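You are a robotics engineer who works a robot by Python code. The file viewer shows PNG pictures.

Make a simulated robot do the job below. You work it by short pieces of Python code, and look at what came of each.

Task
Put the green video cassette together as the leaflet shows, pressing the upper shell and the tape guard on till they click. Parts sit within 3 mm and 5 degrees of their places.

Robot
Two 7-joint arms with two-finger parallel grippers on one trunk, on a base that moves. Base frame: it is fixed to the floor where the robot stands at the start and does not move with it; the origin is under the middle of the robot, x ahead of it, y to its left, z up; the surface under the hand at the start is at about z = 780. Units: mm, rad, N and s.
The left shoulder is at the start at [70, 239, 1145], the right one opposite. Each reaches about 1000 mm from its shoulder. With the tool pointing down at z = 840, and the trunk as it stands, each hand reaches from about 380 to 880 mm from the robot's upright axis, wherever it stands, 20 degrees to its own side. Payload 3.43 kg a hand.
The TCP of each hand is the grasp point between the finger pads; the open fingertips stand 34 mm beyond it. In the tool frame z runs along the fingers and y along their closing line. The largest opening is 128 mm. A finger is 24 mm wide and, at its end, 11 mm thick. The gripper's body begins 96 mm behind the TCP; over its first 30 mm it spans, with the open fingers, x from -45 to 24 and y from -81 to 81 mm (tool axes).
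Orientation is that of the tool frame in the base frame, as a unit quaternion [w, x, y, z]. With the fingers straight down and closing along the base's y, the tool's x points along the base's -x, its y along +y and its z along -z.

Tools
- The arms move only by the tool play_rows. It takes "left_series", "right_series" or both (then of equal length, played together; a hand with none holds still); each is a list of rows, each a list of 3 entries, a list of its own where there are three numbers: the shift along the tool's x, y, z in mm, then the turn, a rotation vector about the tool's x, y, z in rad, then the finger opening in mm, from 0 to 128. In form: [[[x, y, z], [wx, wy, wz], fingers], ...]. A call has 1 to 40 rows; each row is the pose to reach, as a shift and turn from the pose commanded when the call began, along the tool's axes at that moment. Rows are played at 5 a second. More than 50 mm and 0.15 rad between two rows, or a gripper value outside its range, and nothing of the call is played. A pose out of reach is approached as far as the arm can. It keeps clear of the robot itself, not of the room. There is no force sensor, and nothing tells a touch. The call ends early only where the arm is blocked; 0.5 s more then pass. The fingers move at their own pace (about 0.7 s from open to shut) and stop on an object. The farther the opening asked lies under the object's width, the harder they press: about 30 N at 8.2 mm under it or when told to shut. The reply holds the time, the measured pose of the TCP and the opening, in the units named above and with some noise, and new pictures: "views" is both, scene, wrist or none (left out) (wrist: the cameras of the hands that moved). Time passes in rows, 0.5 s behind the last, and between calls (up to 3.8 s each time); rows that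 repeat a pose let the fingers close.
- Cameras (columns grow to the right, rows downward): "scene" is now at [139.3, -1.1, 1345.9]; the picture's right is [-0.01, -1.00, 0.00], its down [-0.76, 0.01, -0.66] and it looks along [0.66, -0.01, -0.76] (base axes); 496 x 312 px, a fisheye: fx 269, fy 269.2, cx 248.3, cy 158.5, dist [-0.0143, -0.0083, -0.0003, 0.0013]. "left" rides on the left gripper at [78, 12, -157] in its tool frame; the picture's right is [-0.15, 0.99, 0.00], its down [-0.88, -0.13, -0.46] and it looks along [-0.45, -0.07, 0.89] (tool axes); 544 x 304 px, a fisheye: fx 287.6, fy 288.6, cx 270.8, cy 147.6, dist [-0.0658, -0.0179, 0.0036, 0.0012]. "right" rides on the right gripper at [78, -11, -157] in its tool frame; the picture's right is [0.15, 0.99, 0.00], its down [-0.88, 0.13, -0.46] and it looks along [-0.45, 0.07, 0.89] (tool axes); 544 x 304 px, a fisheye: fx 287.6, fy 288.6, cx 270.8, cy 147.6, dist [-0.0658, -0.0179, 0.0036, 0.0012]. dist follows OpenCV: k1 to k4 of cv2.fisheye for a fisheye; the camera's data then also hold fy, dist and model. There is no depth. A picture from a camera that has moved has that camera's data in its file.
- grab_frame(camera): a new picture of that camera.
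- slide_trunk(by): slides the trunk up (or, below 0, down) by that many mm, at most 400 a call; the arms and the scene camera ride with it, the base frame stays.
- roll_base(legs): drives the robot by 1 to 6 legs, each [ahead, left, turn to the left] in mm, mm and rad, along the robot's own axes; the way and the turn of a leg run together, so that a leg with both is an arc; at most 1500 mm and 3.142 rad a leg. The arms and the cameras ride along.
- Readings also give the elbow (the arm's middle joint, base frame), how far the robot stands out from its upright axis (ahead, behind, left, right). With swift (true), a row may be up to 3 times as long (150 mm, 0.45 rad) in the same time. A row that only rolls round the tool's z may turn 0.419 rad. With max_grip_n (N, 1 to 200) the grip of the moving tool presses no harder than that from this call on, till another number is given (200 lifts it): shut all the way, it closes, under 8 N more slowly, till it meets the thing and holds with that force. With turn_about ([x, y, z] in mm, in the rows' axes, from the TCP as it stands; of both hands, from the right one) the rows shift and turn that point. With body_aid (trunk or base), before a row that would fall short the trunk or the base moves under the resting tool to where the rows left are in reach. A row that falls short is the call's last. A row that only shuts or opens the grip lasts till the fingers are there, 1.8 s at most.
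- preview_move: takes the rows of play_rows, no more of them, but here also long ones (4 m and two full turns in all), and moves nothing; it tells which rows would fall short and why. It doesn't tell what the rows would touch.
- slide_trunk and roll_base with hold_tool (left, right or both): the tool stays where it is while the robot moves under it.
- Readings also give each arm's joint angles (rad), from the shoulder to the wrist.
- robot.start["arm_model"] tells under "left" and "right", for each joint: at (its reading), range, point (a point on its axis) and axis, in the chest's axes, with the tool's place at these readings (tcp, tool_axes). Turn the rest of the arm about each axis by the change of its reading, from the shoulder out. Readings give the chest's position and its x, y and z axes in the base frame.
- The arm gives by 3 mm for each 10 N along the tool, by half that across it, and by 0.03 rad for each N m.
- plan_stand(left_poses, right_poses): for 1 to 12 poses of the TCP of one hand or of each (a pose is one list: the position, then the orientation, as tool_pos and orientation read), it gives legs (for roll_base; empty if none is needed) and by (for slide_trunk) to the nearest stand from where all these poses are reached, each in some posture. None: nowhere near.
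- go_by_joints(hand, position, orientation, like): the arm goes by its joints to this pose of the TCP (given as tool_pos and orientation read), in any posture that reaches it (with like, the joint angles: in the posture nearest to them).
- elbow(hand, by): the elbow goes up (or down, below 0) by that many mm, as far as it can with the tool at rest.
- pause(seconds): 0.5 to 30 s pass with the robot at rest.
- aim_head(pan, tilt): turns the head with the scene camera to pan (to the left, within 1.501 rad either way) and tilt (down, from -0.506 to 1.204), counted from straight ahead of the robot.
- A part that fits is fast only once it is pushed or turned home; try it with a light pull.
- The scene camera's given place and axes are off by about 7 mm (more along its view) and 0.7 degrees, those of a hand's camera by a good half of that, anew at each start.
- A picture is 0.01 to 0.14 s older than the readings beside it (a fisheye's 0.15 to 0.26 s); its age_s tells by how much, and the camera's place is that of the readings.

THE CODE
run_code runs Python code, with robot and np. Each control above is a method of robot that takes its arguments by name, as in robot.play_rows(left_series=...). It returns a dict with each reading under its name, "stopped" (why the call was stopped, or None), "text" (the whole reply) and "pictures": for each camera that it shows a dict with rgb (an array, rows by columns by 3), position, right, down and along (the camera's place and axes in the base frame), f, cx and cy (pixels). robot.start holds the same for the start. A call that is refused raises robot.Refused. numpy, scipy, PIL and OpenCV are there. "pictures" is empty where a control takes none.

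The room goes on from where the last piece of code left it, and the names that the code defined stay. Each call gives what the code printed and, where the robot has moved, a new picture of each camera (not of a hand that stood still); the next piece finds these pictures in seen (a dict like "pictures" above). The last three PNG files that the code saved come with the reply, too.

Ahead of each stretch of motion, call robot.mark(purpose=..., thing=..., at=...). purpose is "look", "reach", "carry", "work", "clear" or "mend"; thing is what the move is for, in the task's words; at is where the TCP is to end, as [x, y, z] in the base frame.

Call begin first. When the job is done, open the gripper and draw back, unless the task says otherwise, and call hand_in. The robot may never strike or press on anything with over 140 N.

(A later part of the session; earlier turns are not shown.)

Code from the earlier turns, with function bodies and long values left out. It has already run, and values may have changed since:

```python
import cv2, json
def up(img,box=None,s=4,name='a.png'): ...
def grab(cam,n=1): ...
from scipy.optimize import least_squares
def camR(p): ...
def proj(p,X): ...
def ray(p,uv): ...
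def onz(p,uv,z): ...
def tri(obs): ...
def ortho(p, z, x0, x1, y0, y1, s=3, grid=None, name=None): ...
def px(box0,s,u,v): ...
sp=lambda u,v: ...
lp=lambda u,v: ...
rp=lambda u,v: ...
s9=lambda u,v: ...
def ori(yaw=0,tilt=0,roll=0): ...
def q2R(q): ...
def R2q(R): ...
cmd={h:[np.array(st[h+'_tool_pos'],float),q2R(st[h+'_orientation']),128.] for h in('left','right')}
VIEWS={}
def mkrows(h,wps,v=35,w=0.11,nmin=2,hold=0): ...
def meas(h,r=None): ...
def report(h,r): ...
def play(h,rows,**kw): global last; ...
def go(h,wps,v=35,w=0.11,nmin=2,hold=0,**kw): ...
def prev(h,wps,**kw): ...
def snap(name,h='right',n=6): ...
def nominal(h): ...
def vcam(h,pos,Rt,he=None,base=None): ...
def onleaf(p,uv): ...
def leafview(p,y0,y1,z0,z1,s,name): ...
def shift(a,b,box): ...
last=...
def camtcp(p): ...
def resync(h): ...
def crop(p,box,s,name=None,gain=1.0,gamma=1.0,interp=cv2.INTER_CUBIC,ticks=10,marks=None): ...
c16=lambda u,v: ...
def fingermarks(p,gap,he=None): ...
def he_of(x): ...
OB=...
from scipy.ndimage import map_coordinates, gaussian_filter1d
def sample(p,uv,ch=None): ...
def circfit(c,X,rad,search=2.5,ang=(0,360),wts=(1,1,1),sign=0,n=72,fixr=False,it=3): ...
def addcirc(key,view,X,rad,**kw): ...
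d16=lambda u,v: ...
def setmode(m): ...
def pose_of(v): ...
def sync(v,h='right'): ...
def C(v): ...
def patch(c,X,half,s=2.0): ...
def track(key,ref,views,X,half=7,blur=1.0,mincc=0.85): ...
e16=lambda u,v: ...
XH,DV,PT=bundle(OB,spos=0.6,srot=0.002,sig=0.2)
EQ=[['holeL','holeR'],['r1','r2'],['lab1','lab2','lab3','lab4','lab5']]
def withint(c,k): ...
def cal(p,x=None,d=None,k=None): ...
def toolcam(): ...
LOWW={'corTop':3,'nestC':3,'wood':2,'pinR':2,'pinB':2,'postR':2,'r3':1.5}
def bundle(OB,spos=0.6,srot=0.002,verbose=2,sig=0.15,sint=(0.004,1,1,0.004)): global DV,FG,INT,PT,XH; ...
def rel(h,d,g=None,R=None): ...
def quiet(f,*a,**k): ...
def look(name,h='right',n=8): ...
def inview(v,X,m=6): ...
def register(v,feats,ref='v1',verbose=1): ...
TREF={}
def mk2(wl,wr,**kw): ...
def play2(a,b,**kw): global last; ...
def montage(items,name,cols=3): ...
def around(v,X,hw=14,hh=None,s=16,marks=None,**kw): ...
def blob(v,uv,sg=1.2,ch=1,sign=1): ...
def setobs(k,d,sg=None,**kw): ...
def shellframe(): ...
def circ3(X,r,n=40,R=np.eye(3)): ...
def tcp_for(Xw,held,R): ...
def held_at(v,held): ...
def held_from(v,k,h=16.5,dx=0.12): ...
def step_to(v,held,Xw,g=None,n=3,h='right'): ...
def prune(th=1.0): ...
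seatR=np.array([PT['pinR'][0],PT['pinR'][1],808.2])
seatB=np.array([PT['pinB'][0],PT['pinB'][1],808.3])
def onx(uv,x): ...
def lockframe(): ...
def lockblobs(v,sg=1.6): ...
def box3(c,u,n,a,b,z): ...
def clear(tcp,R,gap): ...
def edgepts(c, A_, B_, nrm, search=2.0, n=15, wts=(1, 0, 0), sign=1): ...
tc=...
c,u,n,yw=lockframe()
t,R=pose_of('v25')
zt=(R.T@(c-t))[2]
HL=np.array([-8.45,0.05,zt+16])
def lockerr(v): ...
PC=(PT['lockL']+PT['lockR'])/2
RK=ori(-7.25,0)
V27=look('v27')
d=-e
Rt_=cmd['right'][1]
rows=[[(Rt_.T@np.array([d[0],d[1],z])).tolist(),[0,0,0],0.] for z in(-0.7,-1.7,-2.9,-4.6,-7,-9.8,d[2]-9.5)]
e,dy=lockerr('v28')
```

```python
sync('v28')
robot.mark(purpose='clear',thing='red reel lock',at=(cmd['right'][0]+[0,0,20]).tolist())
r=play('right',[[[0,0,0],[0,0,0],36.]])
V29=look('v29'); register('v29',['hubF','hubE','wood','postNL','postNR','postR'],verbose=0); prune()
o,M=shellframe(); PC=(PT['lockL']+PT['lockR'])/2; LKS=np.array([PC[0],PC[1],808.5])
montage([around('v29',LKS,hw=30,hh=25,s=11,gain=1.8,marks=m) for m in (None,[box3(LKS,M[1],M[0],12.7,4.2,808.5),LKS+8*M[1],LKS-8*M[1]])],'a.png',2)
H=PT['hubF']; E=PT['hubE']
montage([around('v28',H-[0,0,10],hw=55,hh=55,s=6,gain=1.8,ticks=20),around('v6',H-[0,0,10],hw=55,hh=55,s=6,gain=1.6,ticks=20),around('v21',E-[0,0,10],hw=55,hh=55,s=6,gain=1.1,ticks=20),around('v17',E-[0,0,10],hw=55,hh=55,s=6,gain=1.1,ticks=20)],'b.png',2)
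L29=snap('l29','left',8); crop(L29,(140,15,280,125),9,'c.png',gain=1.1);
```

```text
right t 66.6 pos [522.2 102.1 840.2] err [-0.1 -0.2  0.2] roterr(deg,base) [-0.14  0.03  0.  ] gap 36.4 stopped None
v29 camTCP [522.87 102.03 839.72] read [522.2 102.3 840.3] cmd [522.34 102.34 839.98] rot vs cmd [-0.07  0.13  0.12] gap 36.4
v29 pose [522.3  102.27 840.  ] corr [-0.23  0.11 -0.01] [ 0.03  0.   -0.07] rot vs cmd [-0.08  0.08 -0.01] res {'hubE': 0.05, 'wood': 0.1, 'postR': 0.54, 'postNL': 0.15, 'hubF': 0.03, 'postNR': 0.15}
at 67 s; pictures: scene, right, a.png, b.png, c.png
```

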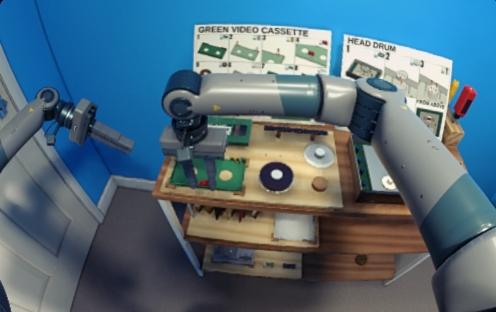

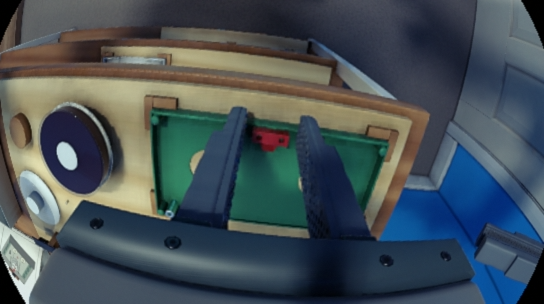

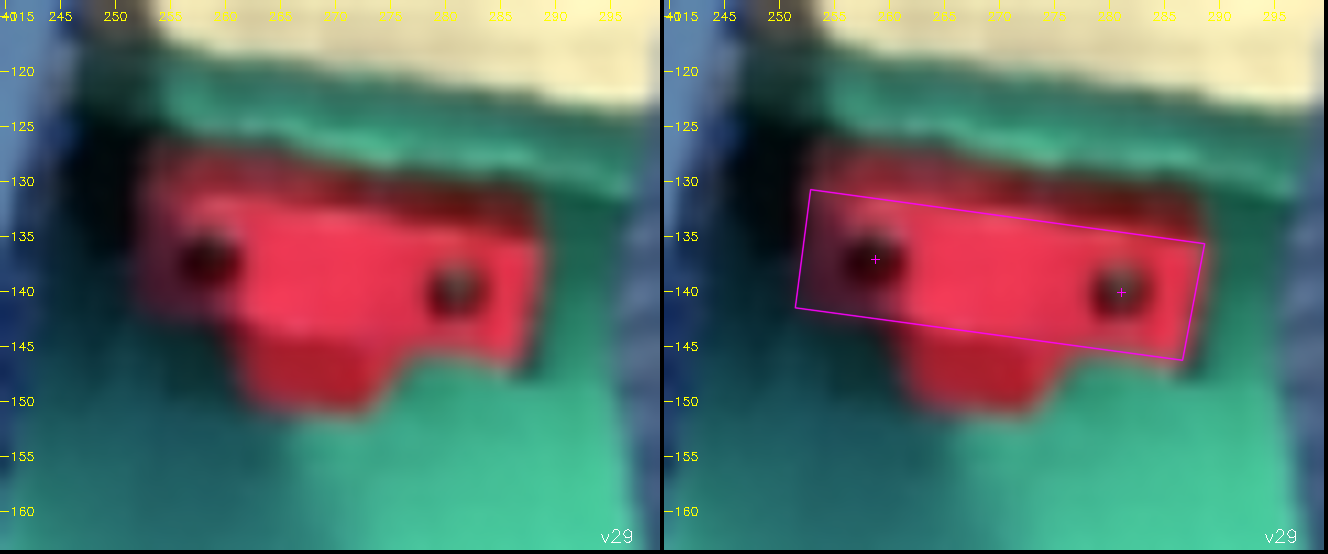

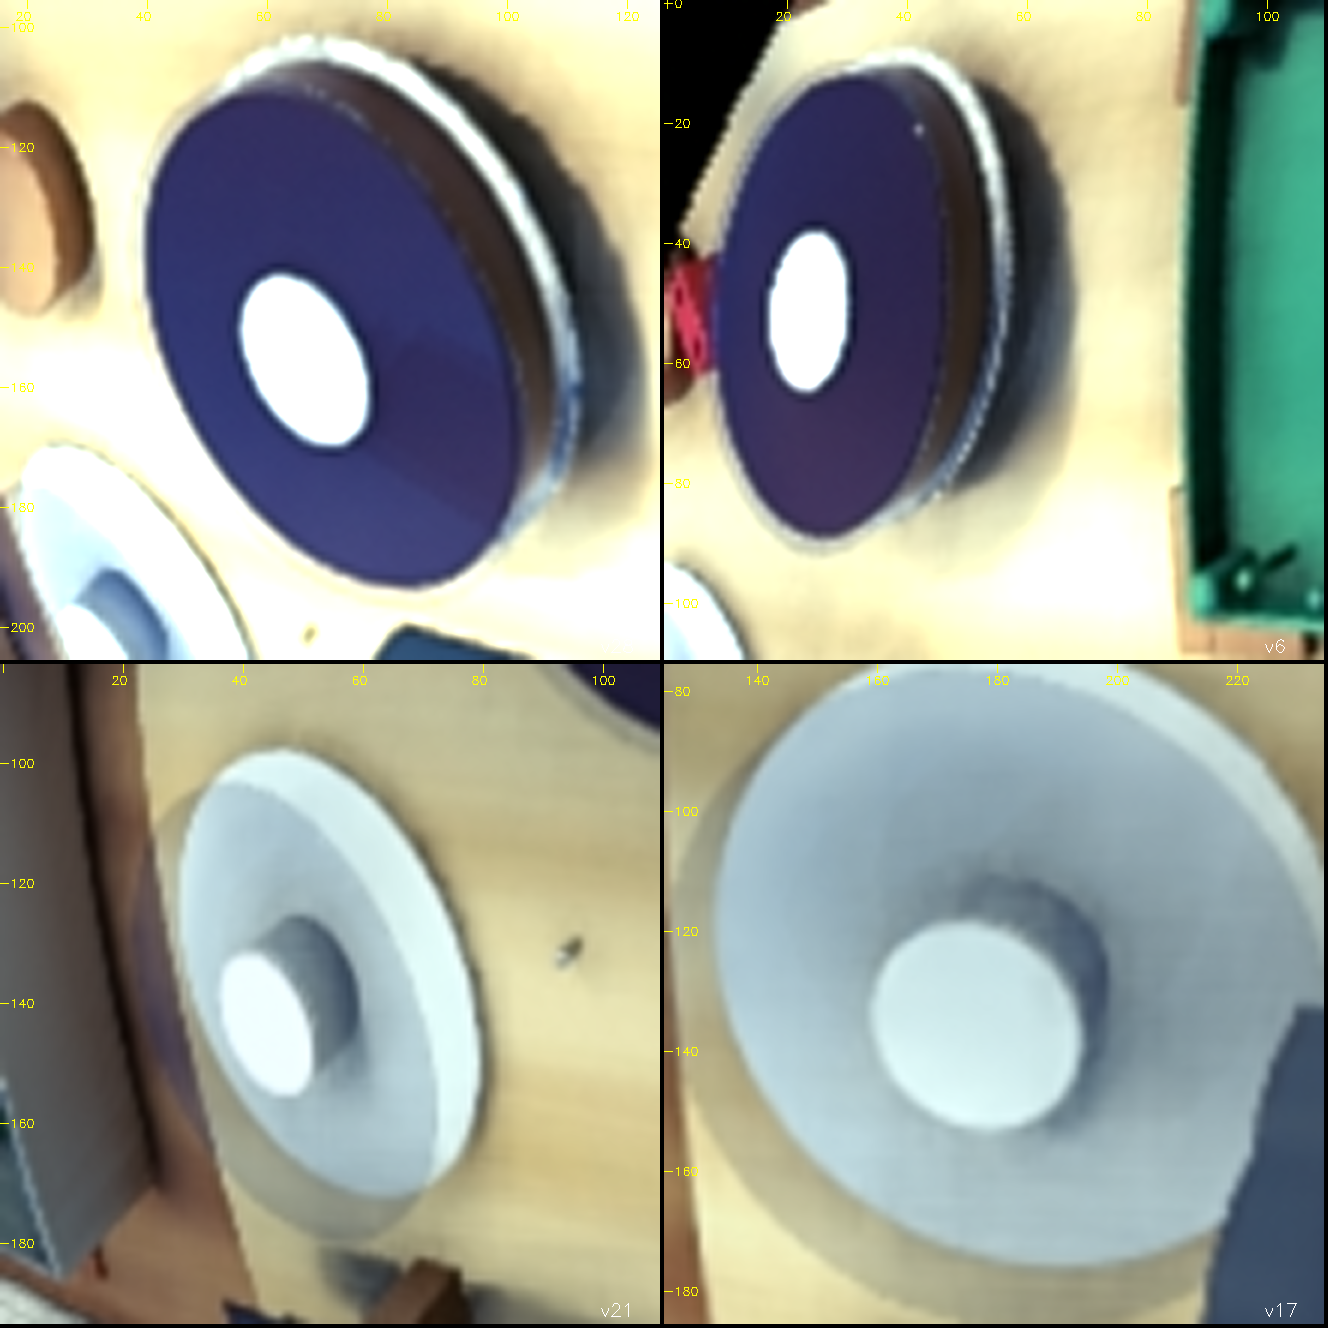

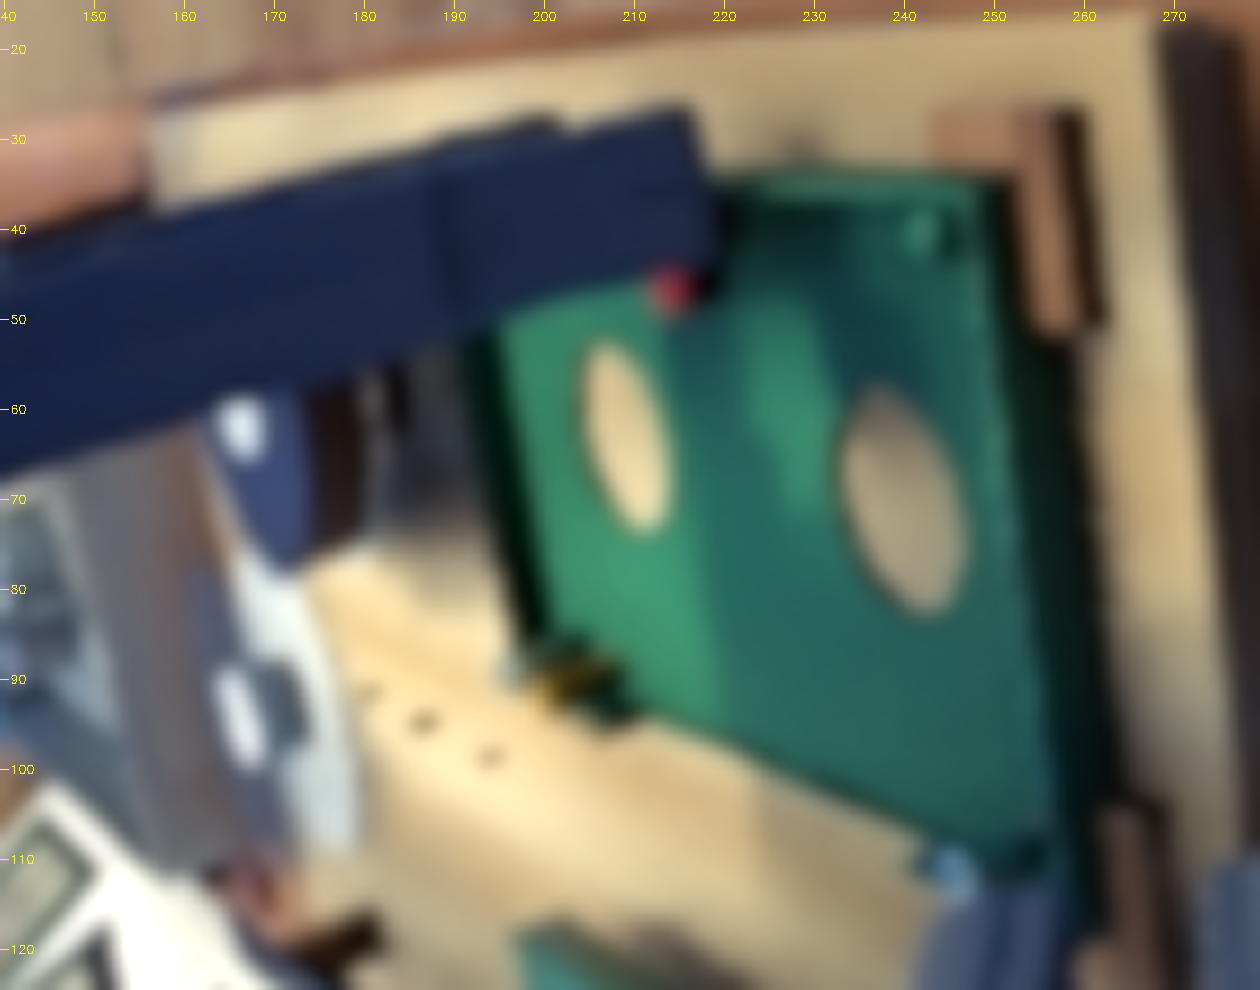

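```python
sync('v29'); p0=cmd['right'][0]; H=PT['hubF']; print(H,PT['hubE'],PT['holeL'],PT['holeR'])
G=H+[0,0,34-6.5]
robot.mark(purpose='reach',thing='full reel',at=G.tolist())
W=[(p0+[0,-1,17],RK,38),(p0+[4,-35,36],RK,75),(G+[-3,35,28],RK,104),(G+[0,1,15],RK,104),(G+[0,0,1.5],RK,104)]
r=go('right',W,v=26)
V30=look('v30'); print(last['chest position'])
register('v30',['hubF','wood','hubE']); prune()
t,R=pose_of('v30'); print('hub in tool',R.T@(PT['hubF']-t),R[:,2])
crop(V30,(150,40,400,220),5.4,'a.png',gain=1.5,ticks=20,marks=[proj(C('v30'),circ3(PT['hubF'],q)) for q in(13.6,44)]);
```

```text
[541.884  -76.1765 824.0237] [ 627.0184 -204.704   810.0779] [576.8202 141.9292 791.4192] [565.235   50.7302 791.4262]
right t 69.9 pos [542.4 -77.2 852.1] err [ 0.5 -1.  -0.9] roterr(deg,base) [ 0.23 -0.01  0.37] gap 104.5 stopped None
v30 camTCP [541.54 -78.57 852.98] read [542.2 -77.3 851.9] cmd [541.88 -76.18 853.02] rot vs cmd [0.49 0.25 0.31] gap 104.5
[3.7, 1.4, 1145.9]
he [-0.22  0.7   4.69] [0.07 0.13 0.09] fg [ 1.34 -0.69] int [ 0.0001  0.3237 -0.0763 -0.0002] sd [0.54 0.25 0.87] [0.12 0.11 0.07] [0.0023 0.4438 0.3301 0.0014] cost 117.2
v30 pose [542.41 -78.15 851.75] corr [ 0.54 -0.22 -0.69] [ 0.15  0.31 -0.06] rot vs cmd [0.51 0.42 0.27] res {'hubE': 0.55, 'wood': 0.45, 'hubF': 0.09}
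hub in tool [ 0.5648  1.6761 27.7175] [-0.0074  0.0088 -0.9999]
at 70 s; pictures: scene, right, a.png
```

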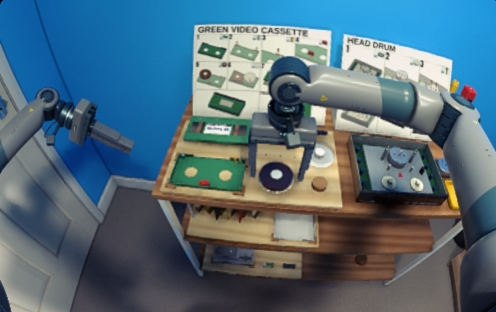

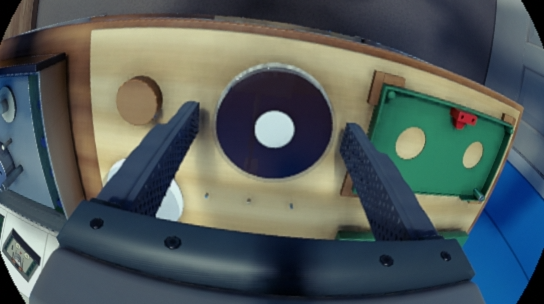

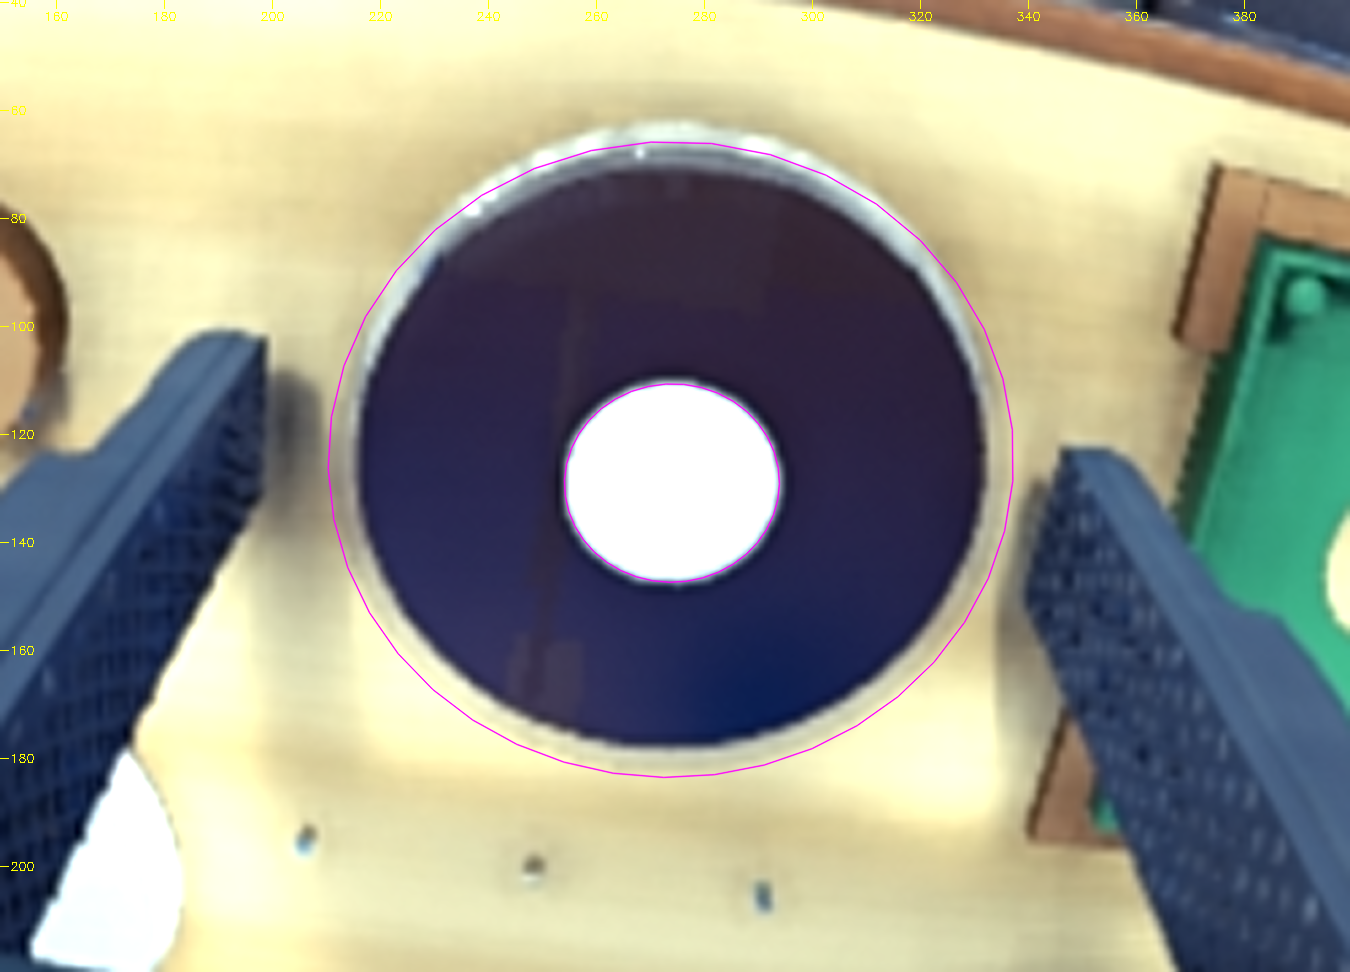

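```python
OB['hubE']=[o for o in OB['hubE'] if o[0]!='v30']
register('v30',['hubF','wood','holeL','holeR','postNR'],verbose=0); prune()
t,R=pose_of('v30'); print('hub in tool',R.T@(PT['hubF']-t),R[:,2])
sync('v30'); G=PT['hubF']+[0,0,34-6.3]
rows=mkrows('right',[(G,RK,96)],nmin=2); rows=rows+[[rows[-1][0],rows[-1][1],0.0]]
r=play('right',rows,max_grip_n=16)
V31=look('v31'); print(last['chest position'])
register('v31',['wood','holeL','holeR','postNR'],verbose=0); prune()
t,R=pose_of('v31'); print('hub (as it stood) in tool',R.T@(PT['hubF']-t),R[:,2])
def intool(v,X,rad,**kw):
    tc=toolcam(); tc['f32']=VIEWS[v]['f32']; return circfit(tc,X,rad,**kw)
zt=(R.T@(PT['hubF']-t))[2]
print(intool('v31',[0,0,zt],13.6,wts=(1,1,1),sign=-1), intool('v31',[0,0,zt+1.5],40.5,wts=(1,1,1),sign=1,ang=(100,260)))
crop(V31,(150,40,400,220),5.4,'a.png',gain=1.5,ticks=20,marks=[proj(C('v31'),circ3(PT['hubF'],q)) for q in(13.6,44)]);
```

```text
v30 pose [541.88 -78.06 852.8 ] corr [ 0.01 -0.13  0.36] [ 0.07 -0.   -0.03] rot vs cmd [0.43 0.11 0.31] res {'holeL': 0.04, 'holeR': 0.11, 'wood': 0.11, 'hubF': 0.06}
hub in tool [ 0.1656  1.6979 28.754 ] [-0.002   0.0074 -1.    ]
right t 71.8 pos [541.3 -74.8 849.7] err [-0.6  1.3 -2.1] roterr(deg,base) [-0.46 -0.09 -0.43] gap 86.3 stopped None
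v31 camTCP [540.86 -75.65 851.31] read [541.3 -75.  849.7] cmd [541.87 -76.14 851.76] rot vs cmd [-0.23 -0.08 -0.22] gap 86.2
[3.8, 1.5, 1145.9]
v31 pose [541.44 -74.98 851.1 ] corr [0.36 0.34 0.6 ] [ 0.04 -0.01  0.03] rot vs cmd [-0.31 -0.1  -0.29] res {'holeL': 0.02, 'holeR': 0.01, 'wood': 0.08}
hub (as it stood) in tool [-0.5078 -0.9852 27.1359] [ 0.0017 -0.0053 -1.    ]
(array([-0.4668,  0.083 , 27.1359]), np.float64(13.696485024999625), 0.1149306993464636, 72) (array([-0.0058,  0.0545, 28.6359]), np.float64(41.02507268502699), 0.08887015308230062, 72)
at 72 s; pictures: scene, right, a.png
```

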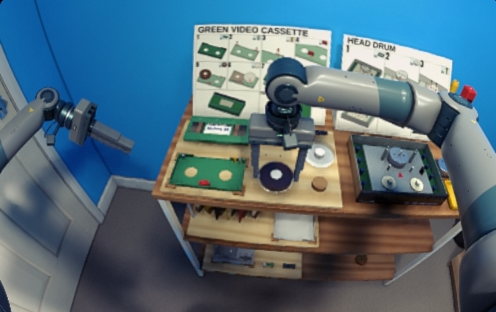

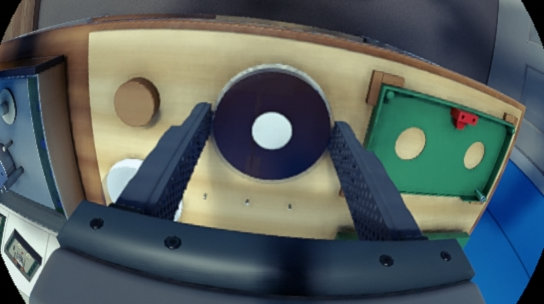

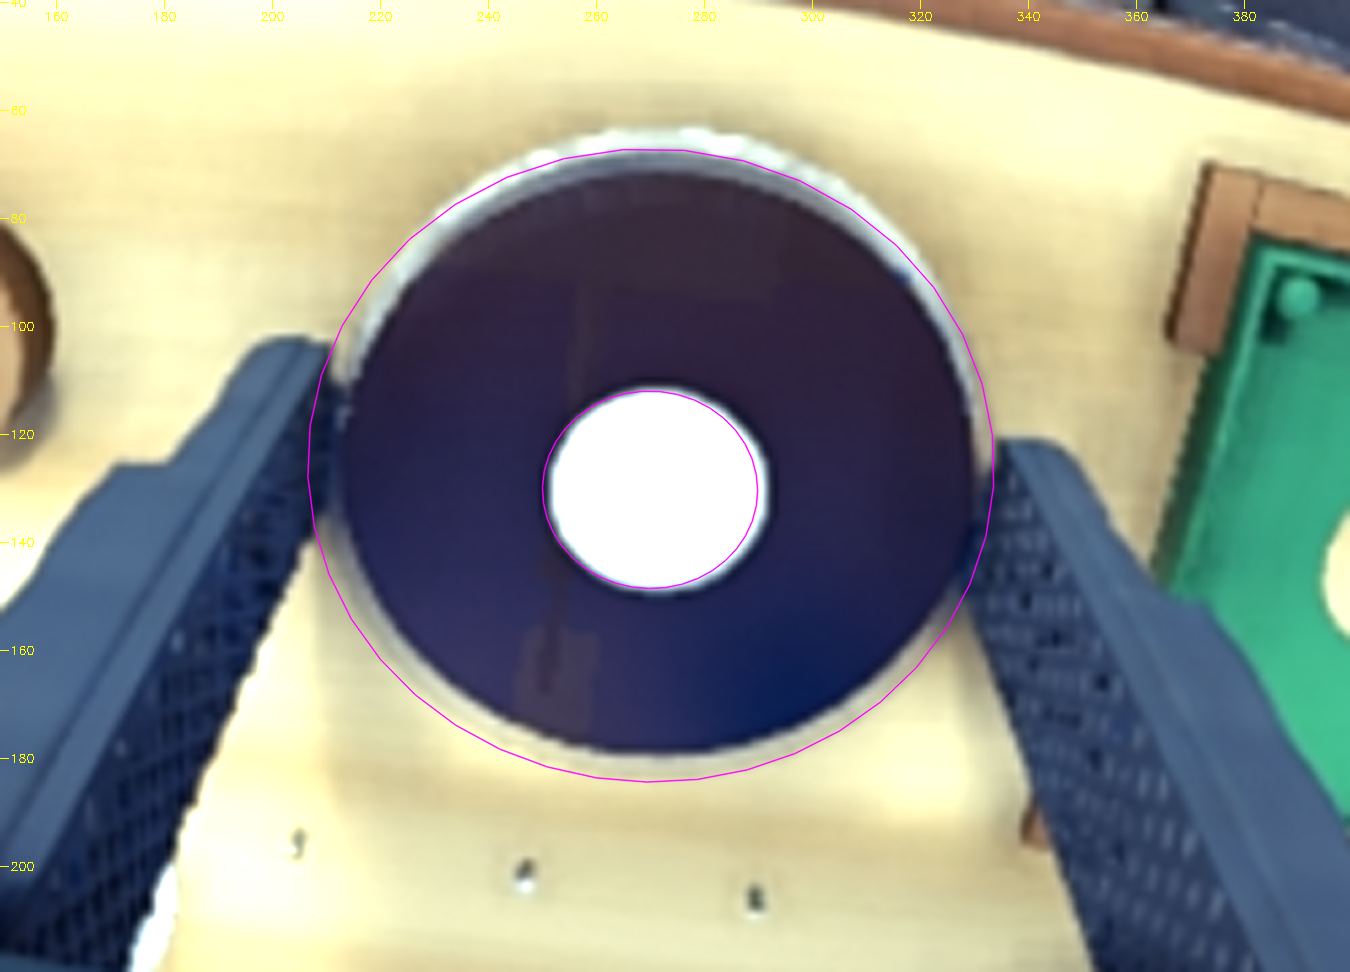

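```python
HR=np.array([-0.47,0.08,zt]); sync('v31'); p0=cmd['right'][0]
ZS=810.3
seatF=np.array([PT['holeL'][0],PT['holeL'][1],ZS]); tg=tcp_for(seatF+[0,0,21],HR,RK); print(tg)
robot.mark(purpose='carry',thing='full reel',at=(tg-[0,0,21]).tolist())
W=[(p0+[0,1,13],RK,0),(p0+[6,40,25],RK,0),(tg+[-5,-40,13],RK,0),(tg,RK,0)]
r=go('right',W,v=24)
V32=look('v32'); print(last['chest position'])
print(intool('v32',[-0.5,0,zt],13.6,wts=(1,1,1),sign=-1), intool('v32',[0,0,zt+1.5],40.5,wts=(1,1,1),sign=1,ang=(100,260)))
up(V32['rgb'],None,2.6,'a.png')
```

```text
[576.362  141.9255 858.4359]
right t 75.6 pos [578.8 142.9 857.5] err [ 2.4  1.  -0.9] roterr(deg,base) [ 0.11 -0.12  0.25] gap 86.2 stopped None
v32 camTCP [578.16 142.53 859.48] read [578.8 143.2 857.1] cmd [576.36 141.93 858.44] rot vs cmd [ 0.22 -0.13  0.33] gap 86.2
[4.1, 2.8, 1146.3]
(array([-0.4593,  0.0714, 27.1359]), np.float64(13.69582063003854), 0.11563579674772395, 72) (array([-0.0295,  0.1235, 28.6359]), np.float64(41.08194816621751), 0.14103195338980967, 66)
at 76 s; pictures: scene, right, a.png
```

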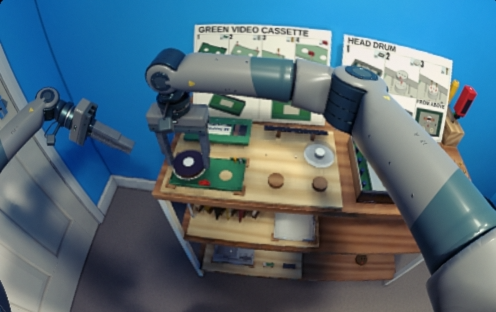

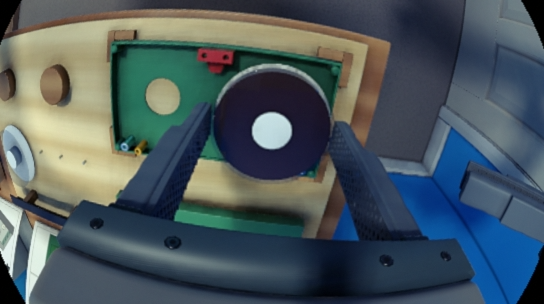

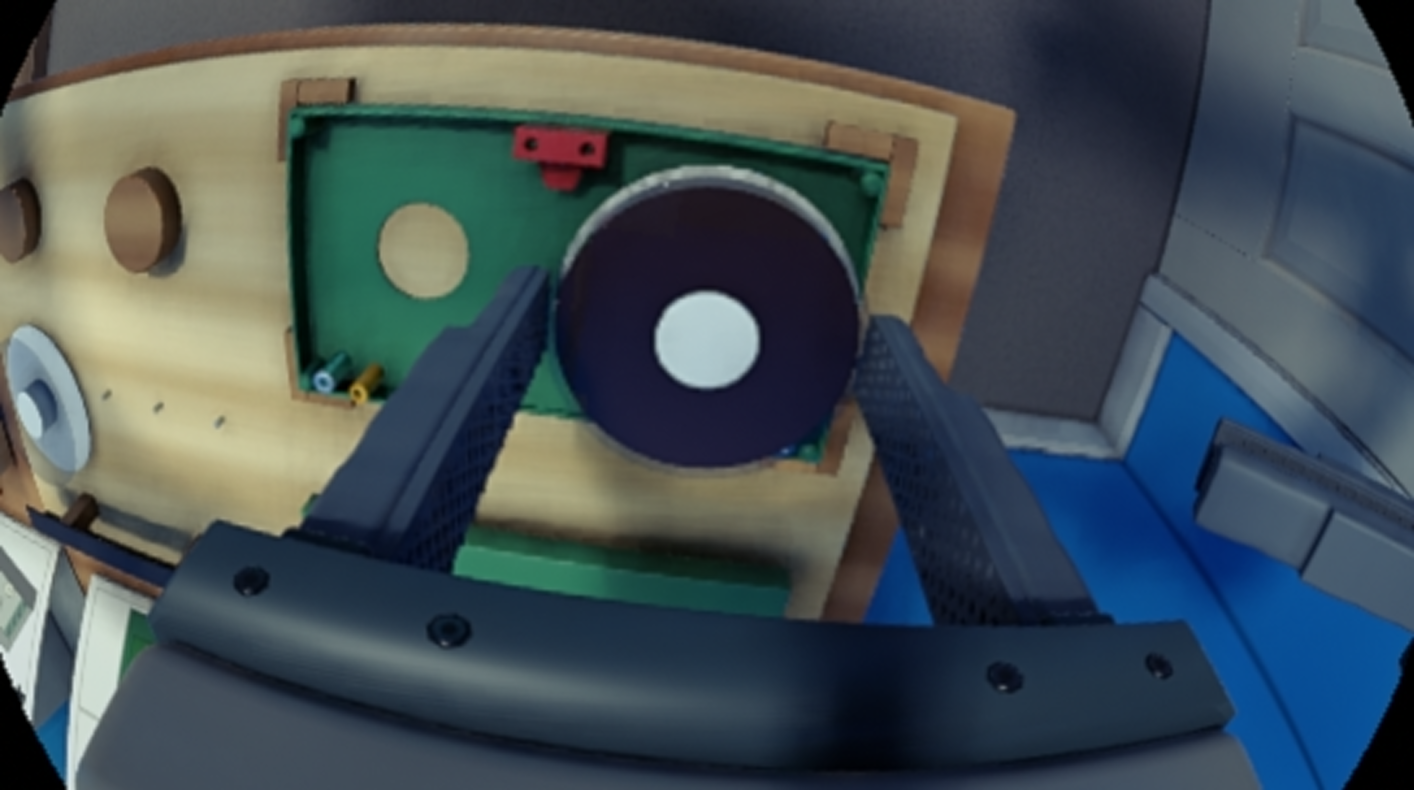

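```python
for k,s_ in(('sLa',1),('sLb',-1)): PT[k]=LKS+8*s_*M[1]; LOWW[k]=1.5
def blobs(v,ks,sg=1.6,ch=0,sign=-1,th=1.2):
    for k in ks:
        uv=proj(C(v),PT[k]); b=blob(v,uv,sg,ch=ch,sign=sign); print(v,k,(b-uv).round(2),end='; ')
        if np.abs(b-uv).max()<th: setobs(k,{v:b})
    print()
register('v32',['holeR','wood','hubE','postNL','postNR'],verbose=0)
for v in('v29','v30','v31','v32'): blobs(v,['sLa','sLb'],th=1.4)
blobs('v32',['sR'],1.3)
EQ.append(['sLa','sLb'])
register('v32',['holeR','wood','hubE','postNL','postNR']); prune()
o,M=shellframe()
for k in('sLa','sLb','sR','holeL','holeR'): print(k,PT[k].round(2),(M@(PT[k]-o)).round(2))
def reelerr(v,hole,HR):
    t,R=pose_of(v); e=t+R@(HR+[0,0,19.5])-np.array([PT[hole][0],PT[hole][1],ZS-19.5]); print(v,'reel boss - seat',e.round(2),'tool z',R[:,2].round(4)); return e
e=reelerr('v32','holeL',HR)
# wall lines of the lower shell
def S(x,y,z): return np.array([o[0],o[1],0])+x*M[0]+y*M[1]+[0,0,z]
def srect(x0,x1,y0,y1,z,n=12):
    P_=[(x0,y0),(x1,y0),(x1,y1),(x0,y1),(x0,y0)]; return np.array([S(a[0]+(b[0]-a[0])*s,a[1]+(b[1]-a[1])*s,z) for a,b in zip(P_[:-1],P_[1:]) for s in np.linspace(0,1,n)])
crop(V32,(100,20,360,190),5.2,'a.png',gain=1.6,ticks=20,marks=[proj(C('v32'),srect(-50,53,-93.7,93.3,z)) for z in(790.6,803)]);
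```

```text
v32 pose [578.   142.64 858.07] corr [-0.48 -0.23 -0.22] [-0.05  0.02 -0.07] rot vs cmd [ 0.12 -0.1   0.22] res {'hubE': 0.07, 'holeR': 0.15, 'postNL': 0.29, 'postNR': 0.8}
v29 sLa [-0.25 -0.05]; v29 sLb [ 0.25 -0.05]; 
v30 sLa [-0.2  -0.35]; v30 sLb [ 0.15 -0.15]; 
v31 sLa [-0.3 -0.2]; v31 sLb [ 0.2  -0.05]; 
v32 sLa [-0.5  -0.25]; v32 sLb [-0.4   0.05]; 
v32 sR [0.2  0.25]; 
he [-0.14  0.63  4.8 ] [0.02 0.11 0.09] fg [ 1.34 -0.68] int [-0.0002  0.4331 -0.1114 -0.    ] sd [0.53 0.24 0.87] [0.12 0.11 0.07] [0.0023 0.4366 0.3193 0.0014] cost 116.9
v32 pose [577.96 142.7  858.06] corr [-0.52 -0.16 -0.23] [-0.06  0.01 -0.08] rot vs cmd [ 0.11 -0.12  0.22] res {'hubE': 0.05, 'holeR': 0.1, 'postNL': 0.38, 'postNR': 0.88, 'sR': 0.2, 'sLa': 0.09, 'sLb': 0.29}
sLa [531.28 108.85 808.62] [-41.06   7.38  17.26]
sLb [529.37  93.31 808.63] [-40.99  -8.27  17.28]
sR [603.85  13.33 809.67] [ 42.99 -78.21  18.32]
holeL [576.89 141.95 791.36] [-0.   45.99 -0.  ]
holeR [565.27  50.72 791.36] [  0.   -45.99   0.  ]
v32 reel boss - seat [ 1.65  0.86 20.63] tool z [ 0.0021  0.0019 -1.    ]
at 76 s; pictures: a.png
```

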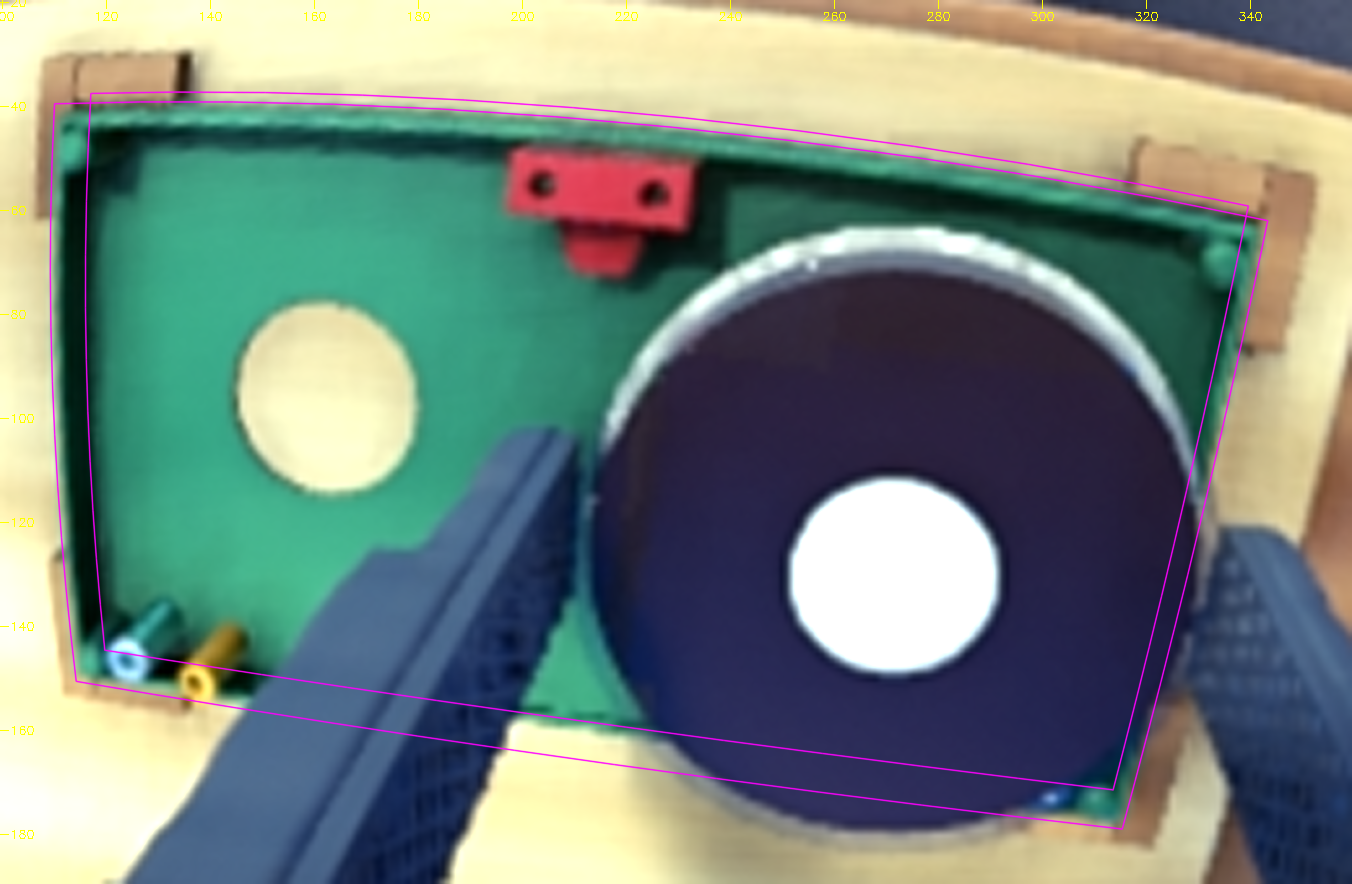

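```python
sync('v32')
r=go('right',[rel('right',[-e[0],-e[1],-7]),rel('right',[-e[0],-e[1],-e[2]+6])],v=5)
V33=look('v33'); print(last['chest position'])
def regshell(v,extra=(),verbose=0):
    register(v,[k for k in('holeR','wood','hubE','postNL','postNR') if k not in SKIP]+list(extra),verbose=0) ; blobs(v,[k for k in('sLa','sLb') if k not in SKIP]); 
    if 'sR' not in SKIP: blobs(v,['sR'],1.3)
    bundle(OB,verbose=verbose); prune(); print(v,pose_of(v)[0].round(2))
SKIP={'postNR','wood'}
regshell('v33')
h=intool('v33',[-0.5,0,zt],13.6,wts=(1,1,1),sign=-1); print(h)
e=reelerr('v33','holeL',HR)
```

```text
right t 77.2 pos [574.9 141.1 841.7] err [-1.4 -0.7 -1.7] roterr(deg,base) [0.01 0.11 0.04] gap 86.2 stopped None
v33 camTCP [575.73 141.21 844.51] read [574.9 141.  841.6] cmd [576.31 141.85 843.43] rot vs cmd [0.   0.19 0.11] gap 86.2
[4.1, 2.8, 1146.3]
v33 pose [575.8  141.56 842.71] corr [ 0.48  0.46 -0.35] [ 0.03 -0.02 -0.05] rot vs cmd [0.03 0.13 0.03] res {'hubE': 0.02, 'holeR': 0.05, 'postNL': 0.17}
v33 sLa [0.15 0.3 ]; v33 sLb [-0.3  0. ]; 
v33 sR [0.35 0.2 ]; 
v33 [575.73 141.56 842.73]
(array([-0.4633,  0.0704, 27.1359]), np.float64(13.690972578380064), 0.11388832322169051, 72)
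v33 reel boss - seat [-0.63 -0.22  5.29] tool z [ 0.      0.0024 -1.    ]
at 78 s; pictures: scene, right
```

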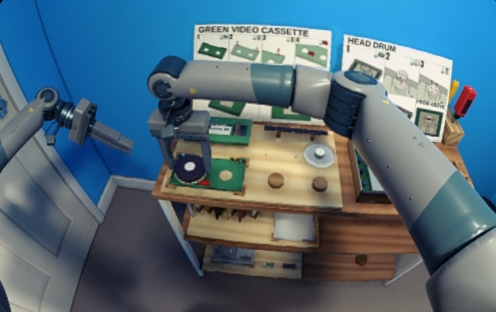

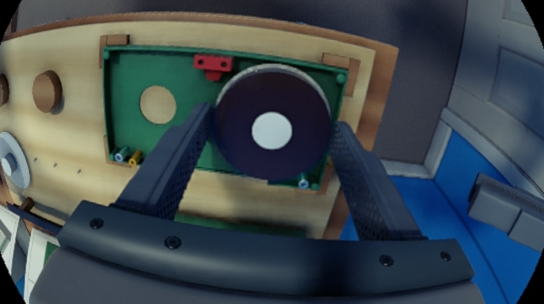

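```python
sync('v33'); Rt_=cmd['right'][1]
rows=[[(Rt_.T@np.array([-e[0]*0.8,-e[1],z])).tolist(),[0,0,0],0.] for z in(-1.2,-3,-4.3,-5.0)]
r=play('right',rows)
V34=look('v34'); print(last['chest position']); regshell('v34')
h=intool('v34',[-0.5,0,zt],13.6,wts=(1,1,1),sign=-1); print(h)
e=reelerr('v34','holeL',HR)
```

```text
right t 78.8 pos [575.5 141.5 838.1] err [-0.7 -0.3  0.4] roterr(deg,base) [-0.02 -0.    0.01] gap 86.2 stopped None
v34 camTCP [576.27 141.09 838.94] read [575.5 141.4 838. ] cmd [576.23 141.78 837.73] rot vs cmd [0.11 0.06 0.09] gap 86.2
[3.9, 2.7, 1146.3]
v34 pose [576.02 141.28 838.18] corr [ 0.14  0.03 -0.29] [-0.02  0.    0.04] rot vs cmd [0.08 0.02 0.08] res {'hubE': 0.06, 'holeR': 0.09, 'postNL': 0.37}
v34 sLa [-0.1  0.1]; v34 sLb [-0.4   0.15]; 
v34 sR [0.2 0.1]; 
v34 [575.96 141.34 838.21]
(array([-0.465 ,  0.0761, 27.1359]), np.float64(13.688152144512763), 0.10783331680952024, 72)
v34 reel boss - seat [-0.39 -0.37  0.77] tool z [-0.0001  0.0037 -1.    ]
at 79 s; pictures: scene, right
```

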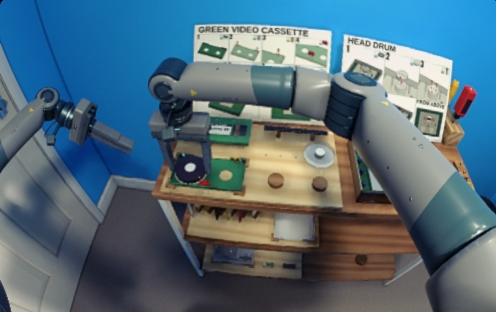

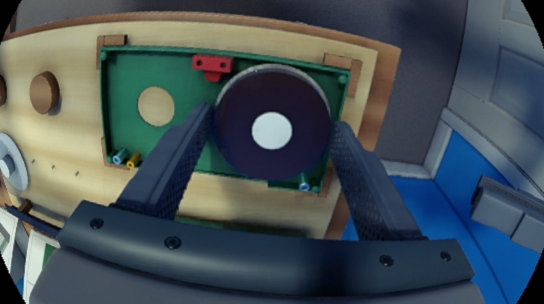

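```python
sync('v34')
robot.mark(purpose='clear',thing='full reel',at=(cmd['right'][0]+[0,0,20]).tolist())
r=play('right',[[[0,0,0],[0,0,0],98.]])
V35=look('v35'); regshell('v35')
PT['hubF2']=np.array([PT['holeL'][0],PT['holeL'][1],810.3]); addcirc('hubF2','v35',PT['hubF2'],13.6,wts=(1,1,1),sign=-1)
print(intool('v35',[-0.5,0,zt],13.6,wts=(1,1,1),sign=-1))
montage([ortho(C(v),z,540,760,-310,-40,2.5,20) for v,z in(('v1',803),('v17',803),('r0',803),('v1',845))],'a.png',2)
```

```text
right t 79.9 pos [575.6 141.3 837.7] err [-0.4 -0.  -0.5] roterr(deg,base) [ 0.02 -0.02 -0.07] gap 98.2 stopped None
v35 camTCP [576.29 141.03 838.74] read [575.5 141.4 837.8] cmd [575.96 141.34 838.21] rot vs cmd [-0.03  0.11  0.01] gap 98.2
v35 pose [575.71 140.3  837.91] corr [-0.18 -0.91 -0.36] [0.05 0.03 0.11] rot vs cmd [-0.01  0.09  0.08] res {'hubE': 0.12, 'holeR': 0.13, 'postNL': 0.31}
v35 sLa [1.1  0.85]; v35 sLb [0.75 1.15]; 
v35 sR [0.7  0.45]; 
v35 [575.23 140.04 838.2 ]
hubF2 v35 [575.86 141.28 810.3 ] r 13.65 res 0.08 72 [273.   130.68]
(array([-0.1823,  1.1066, 27.1359]), np.float64(13.589204637185116), 0.09605659571678693, 72)
at 80 s; pictures: scene, right, a.png
```

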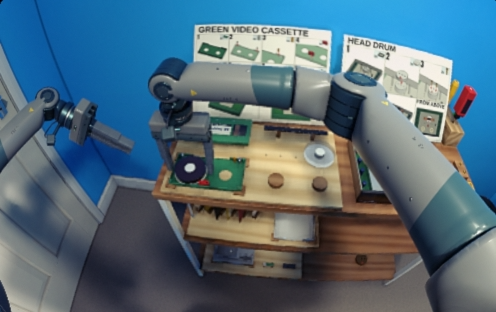

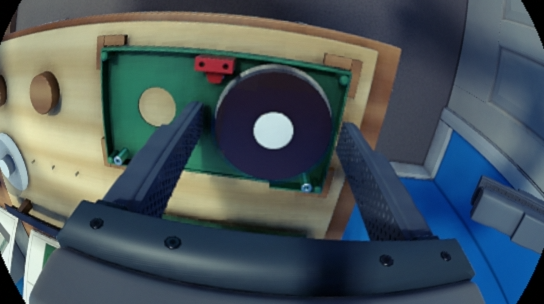

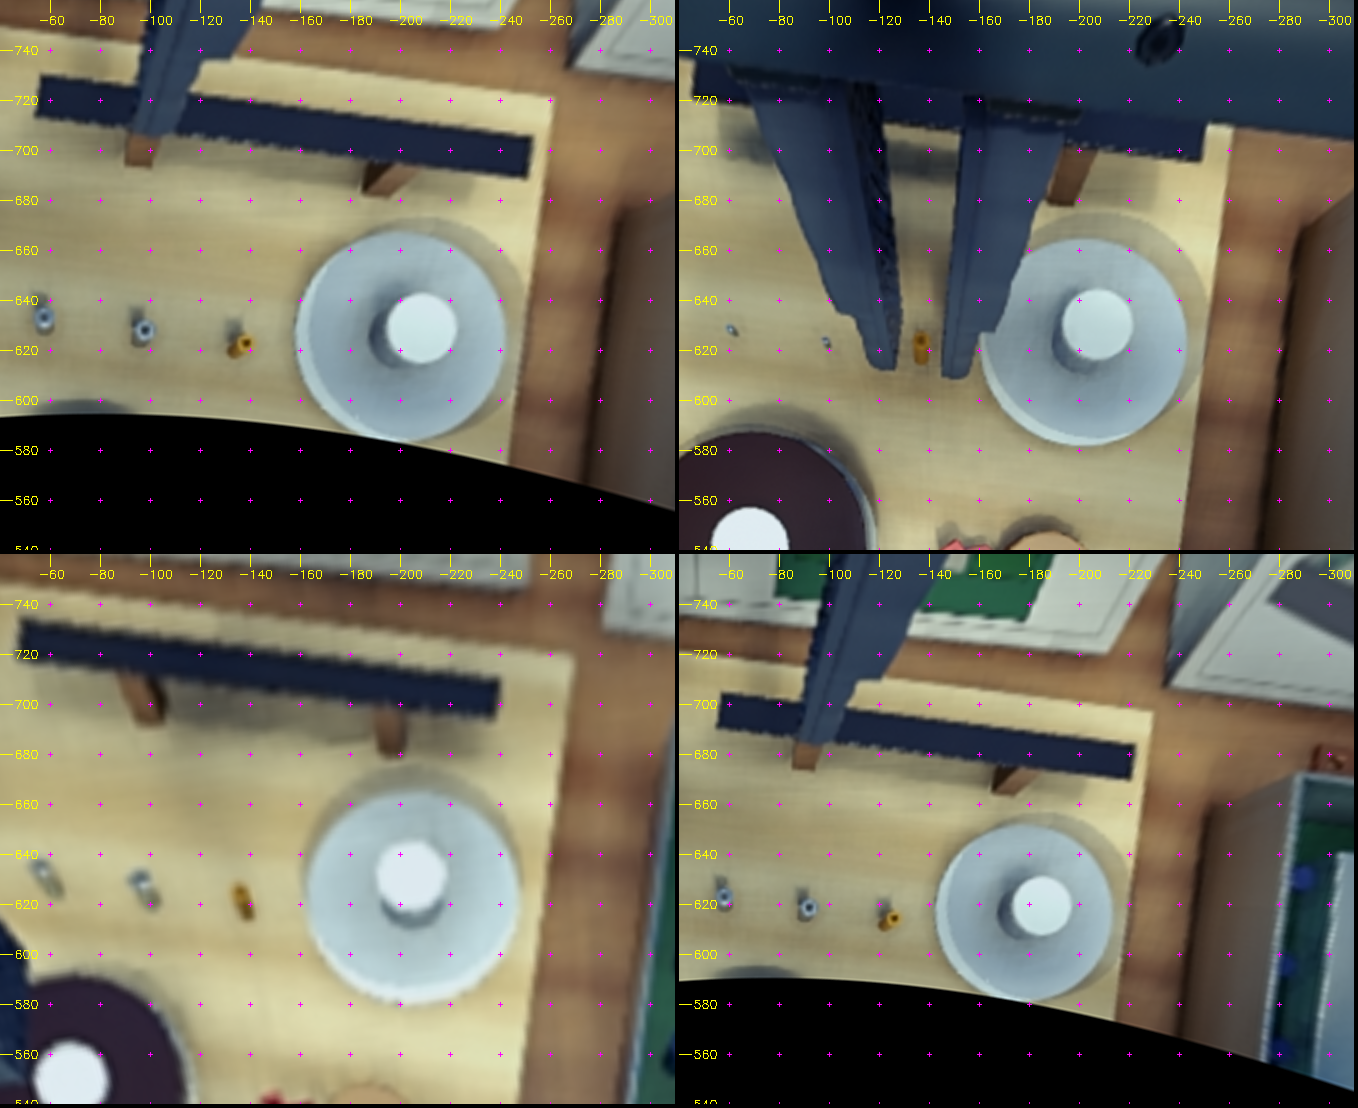

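```python
SHF=['holeL','holeR','postNL','postNR','postR','postL','sLa','sLb','sR','pinL','pinR','pinB','lockL','lockR']
for k in list(OB): OB[k]=[o_ for o_ in OB[k] if o_[0]!='v35']
DV.pop('v35',None); del PT['hubF2']; OB.pop('hubF2',None)
bundle(OB,verbose=1); o,M=shellframe()
def measure(v,k,d):
    c=cal(VIEWS[v],d=d); X=PT[k]; uv=proj(c,X)
    if not(4<uv[0]<539 and 4<uv[1]<228): return None
    if k.startswith('hole'): return proj(c,circfit(c,X,16.1,wts=(1,0,0),sign=-1,search=4)[0])
    if k.startswith('hub'): return proj(c,circfit(c,X,13.6,wts=(1,1,1),sign=-1,search=3.5)[0])
    if k.startswith('wood'): return proj(c,circfit(c,X,19.8,search=2.5)[0])
    if k in('sLa','sLb'): return blob(v,uv,1.6,ch=0,sign=-1)
    if k in('sR','sL','sB'): return blob(v,uv,1.3,ch=0,sign=-1)
    rv,half=TREF.get(k,('v1',7)); cr=C(rv); Xr=onz(cr,dict(OB[k])[rv],X[2])
    a,_=patch(cr,Xr,half); b,ok=patch(c,X,half+4)
    if not ok: return None
    a=np.ascontiguousarray(cv2.GaussianBlur(a,(0,0),2)[3:-3,3:-3]); b=cv2.GaussianBlur(b,(0,0),2)
    m=cv2.matchTemplate(b,a,cv2.TM_CCOEFF_NORMED); i,j=np.unravel_index(m.argmax(),m.shape); w=np.array([[1,0,j],[0,1,i]],np.float32)
    try: cc,w=cv2.findTransformECC(a,b,w,cv2.MOTION_TRANSLATION,(3,100,1e-6),None,1)
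    except Exception: return None
    return proj(c,X+[(w[1,2]-11)/2,(w[0,2]-11)/2,0]) if cc>0.85 else None
def pnp(v,feats,d0=None,sxy=1.5,sz=0.6,st=0.0018,sy=0.004,manual={},store=True):
    d=np.zeros(6) if d0 is None else np.array(d0,float); dp=d.copy(); sg=np.array([sxy,sxy,sz,st,st,sy])
    for it in range(3):
        ob={k:measure(v,k,d) for k in feats}; ob={k:u for k,u in ob.items() if u is not None}; ob.update({k:np.array(u,float) for k,u in manual.items()})
        X=np.array([PT[k] for k in ob]); U=np.array(list(ob.values())); w=np.array([0.15*LOWW.get(k,1) for k in ob])[:,None]
        s=least_squares(lambda q:np.r_[(q-dp)/sg,((proj(cal(VIEWS[v],d=q),X)-U)/w).ravel()],d,x_scale=sg,loss='soft_l1'); d=s.x
    if store: DV[v]=d
    rs=np.linalg.norm(proj(cal(VIEWS[v],d=d),X)-U,axis=1)
    print(v,'pnp',(VIEWS[v]['nom'][0]+d[:3]).round(2),'corr',d[:3].round(2),np.degrees(d[3:]).round(2),dict(zip(ob,rs.round(2).tolist())))
    return d
TREF['postNL']=('v33',6)
d34=pnp('v34',['holeR','postNL','sLa','sLb','sR'],store=False)
d35=pnp('v35',['holeR','postNL','sLa','sLb','sR'],d0=[0,-1,0,0,0,0])
print(shift(V34,V35,(20,60,70,125)),shift(V34,V35,(185,45,245,90)),shift(V34,V35,(355,30,410,80)),shift(V34,V35,(245,105,300,155)),shift(V34,V35,(290,172,322,196)))
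print('hub',circfit(C('v35'),[PT['holeL'][0],PT['holeL'][1],810.3],13.6,wts=(1,1,1),sign=-1),PT['holeL'])
montage([crop(VIEWS[v],(285,40,375,205),4,gain=1.8,ticks=20) for v in('v34','v35')],'a.png',2)
```

```text
he [-0.18  0.61  4.81] [0.02 0.11 0.08] fg [ 1.34 -0.68] int [-0.0004  0.4016 -0.1019  0.0001] sd [0.53 0.24 0.86] [0.11 0.11 0.07] [0.0023 0.4317 0.3114 0.0014] cost 121.3
v34 pnp [576.04 141.31 838.29] corr [ 0.15  0.06 -0.18] [-0.01 -0.02 -0.06] {'holeR': 0.02, 'postNL': 0.23, 'sLa': 0.08, 'sLb': 0.15, 'sR': 0.07}
v35 pnp [575.12 139.96 838.36] corr [-0.77 -1.25  0.09] [ 0.07 -0.02  0.14] {'holeR': 0.59, 'postNL': 1.12, 'sLa': 0.53, 'sLb': 0.51, 'sR': 0.17}
(array([0.1176, 0.0396], dtype=float32), 0.9971850046248127) (array([2.1373, 0.7745], dtype=float32), 0.9572531708153297) (array([0.2634, 0.1883], dtype=float32), 0.9947066871079766) (array([ 1.574 , -0.1894], dtype=float32), 0.9987965467332687) (array([2.1275, 0.487 ], dtype=float32), 0.9364064663140457)
hub (array([575.8292, 141.1755, 810.3   ]), np.float64(13.660269397534291), 0.0801300810515908, 72) [576.8302 141.9054 791.4476]
at 80 s; pictures: a.png
```

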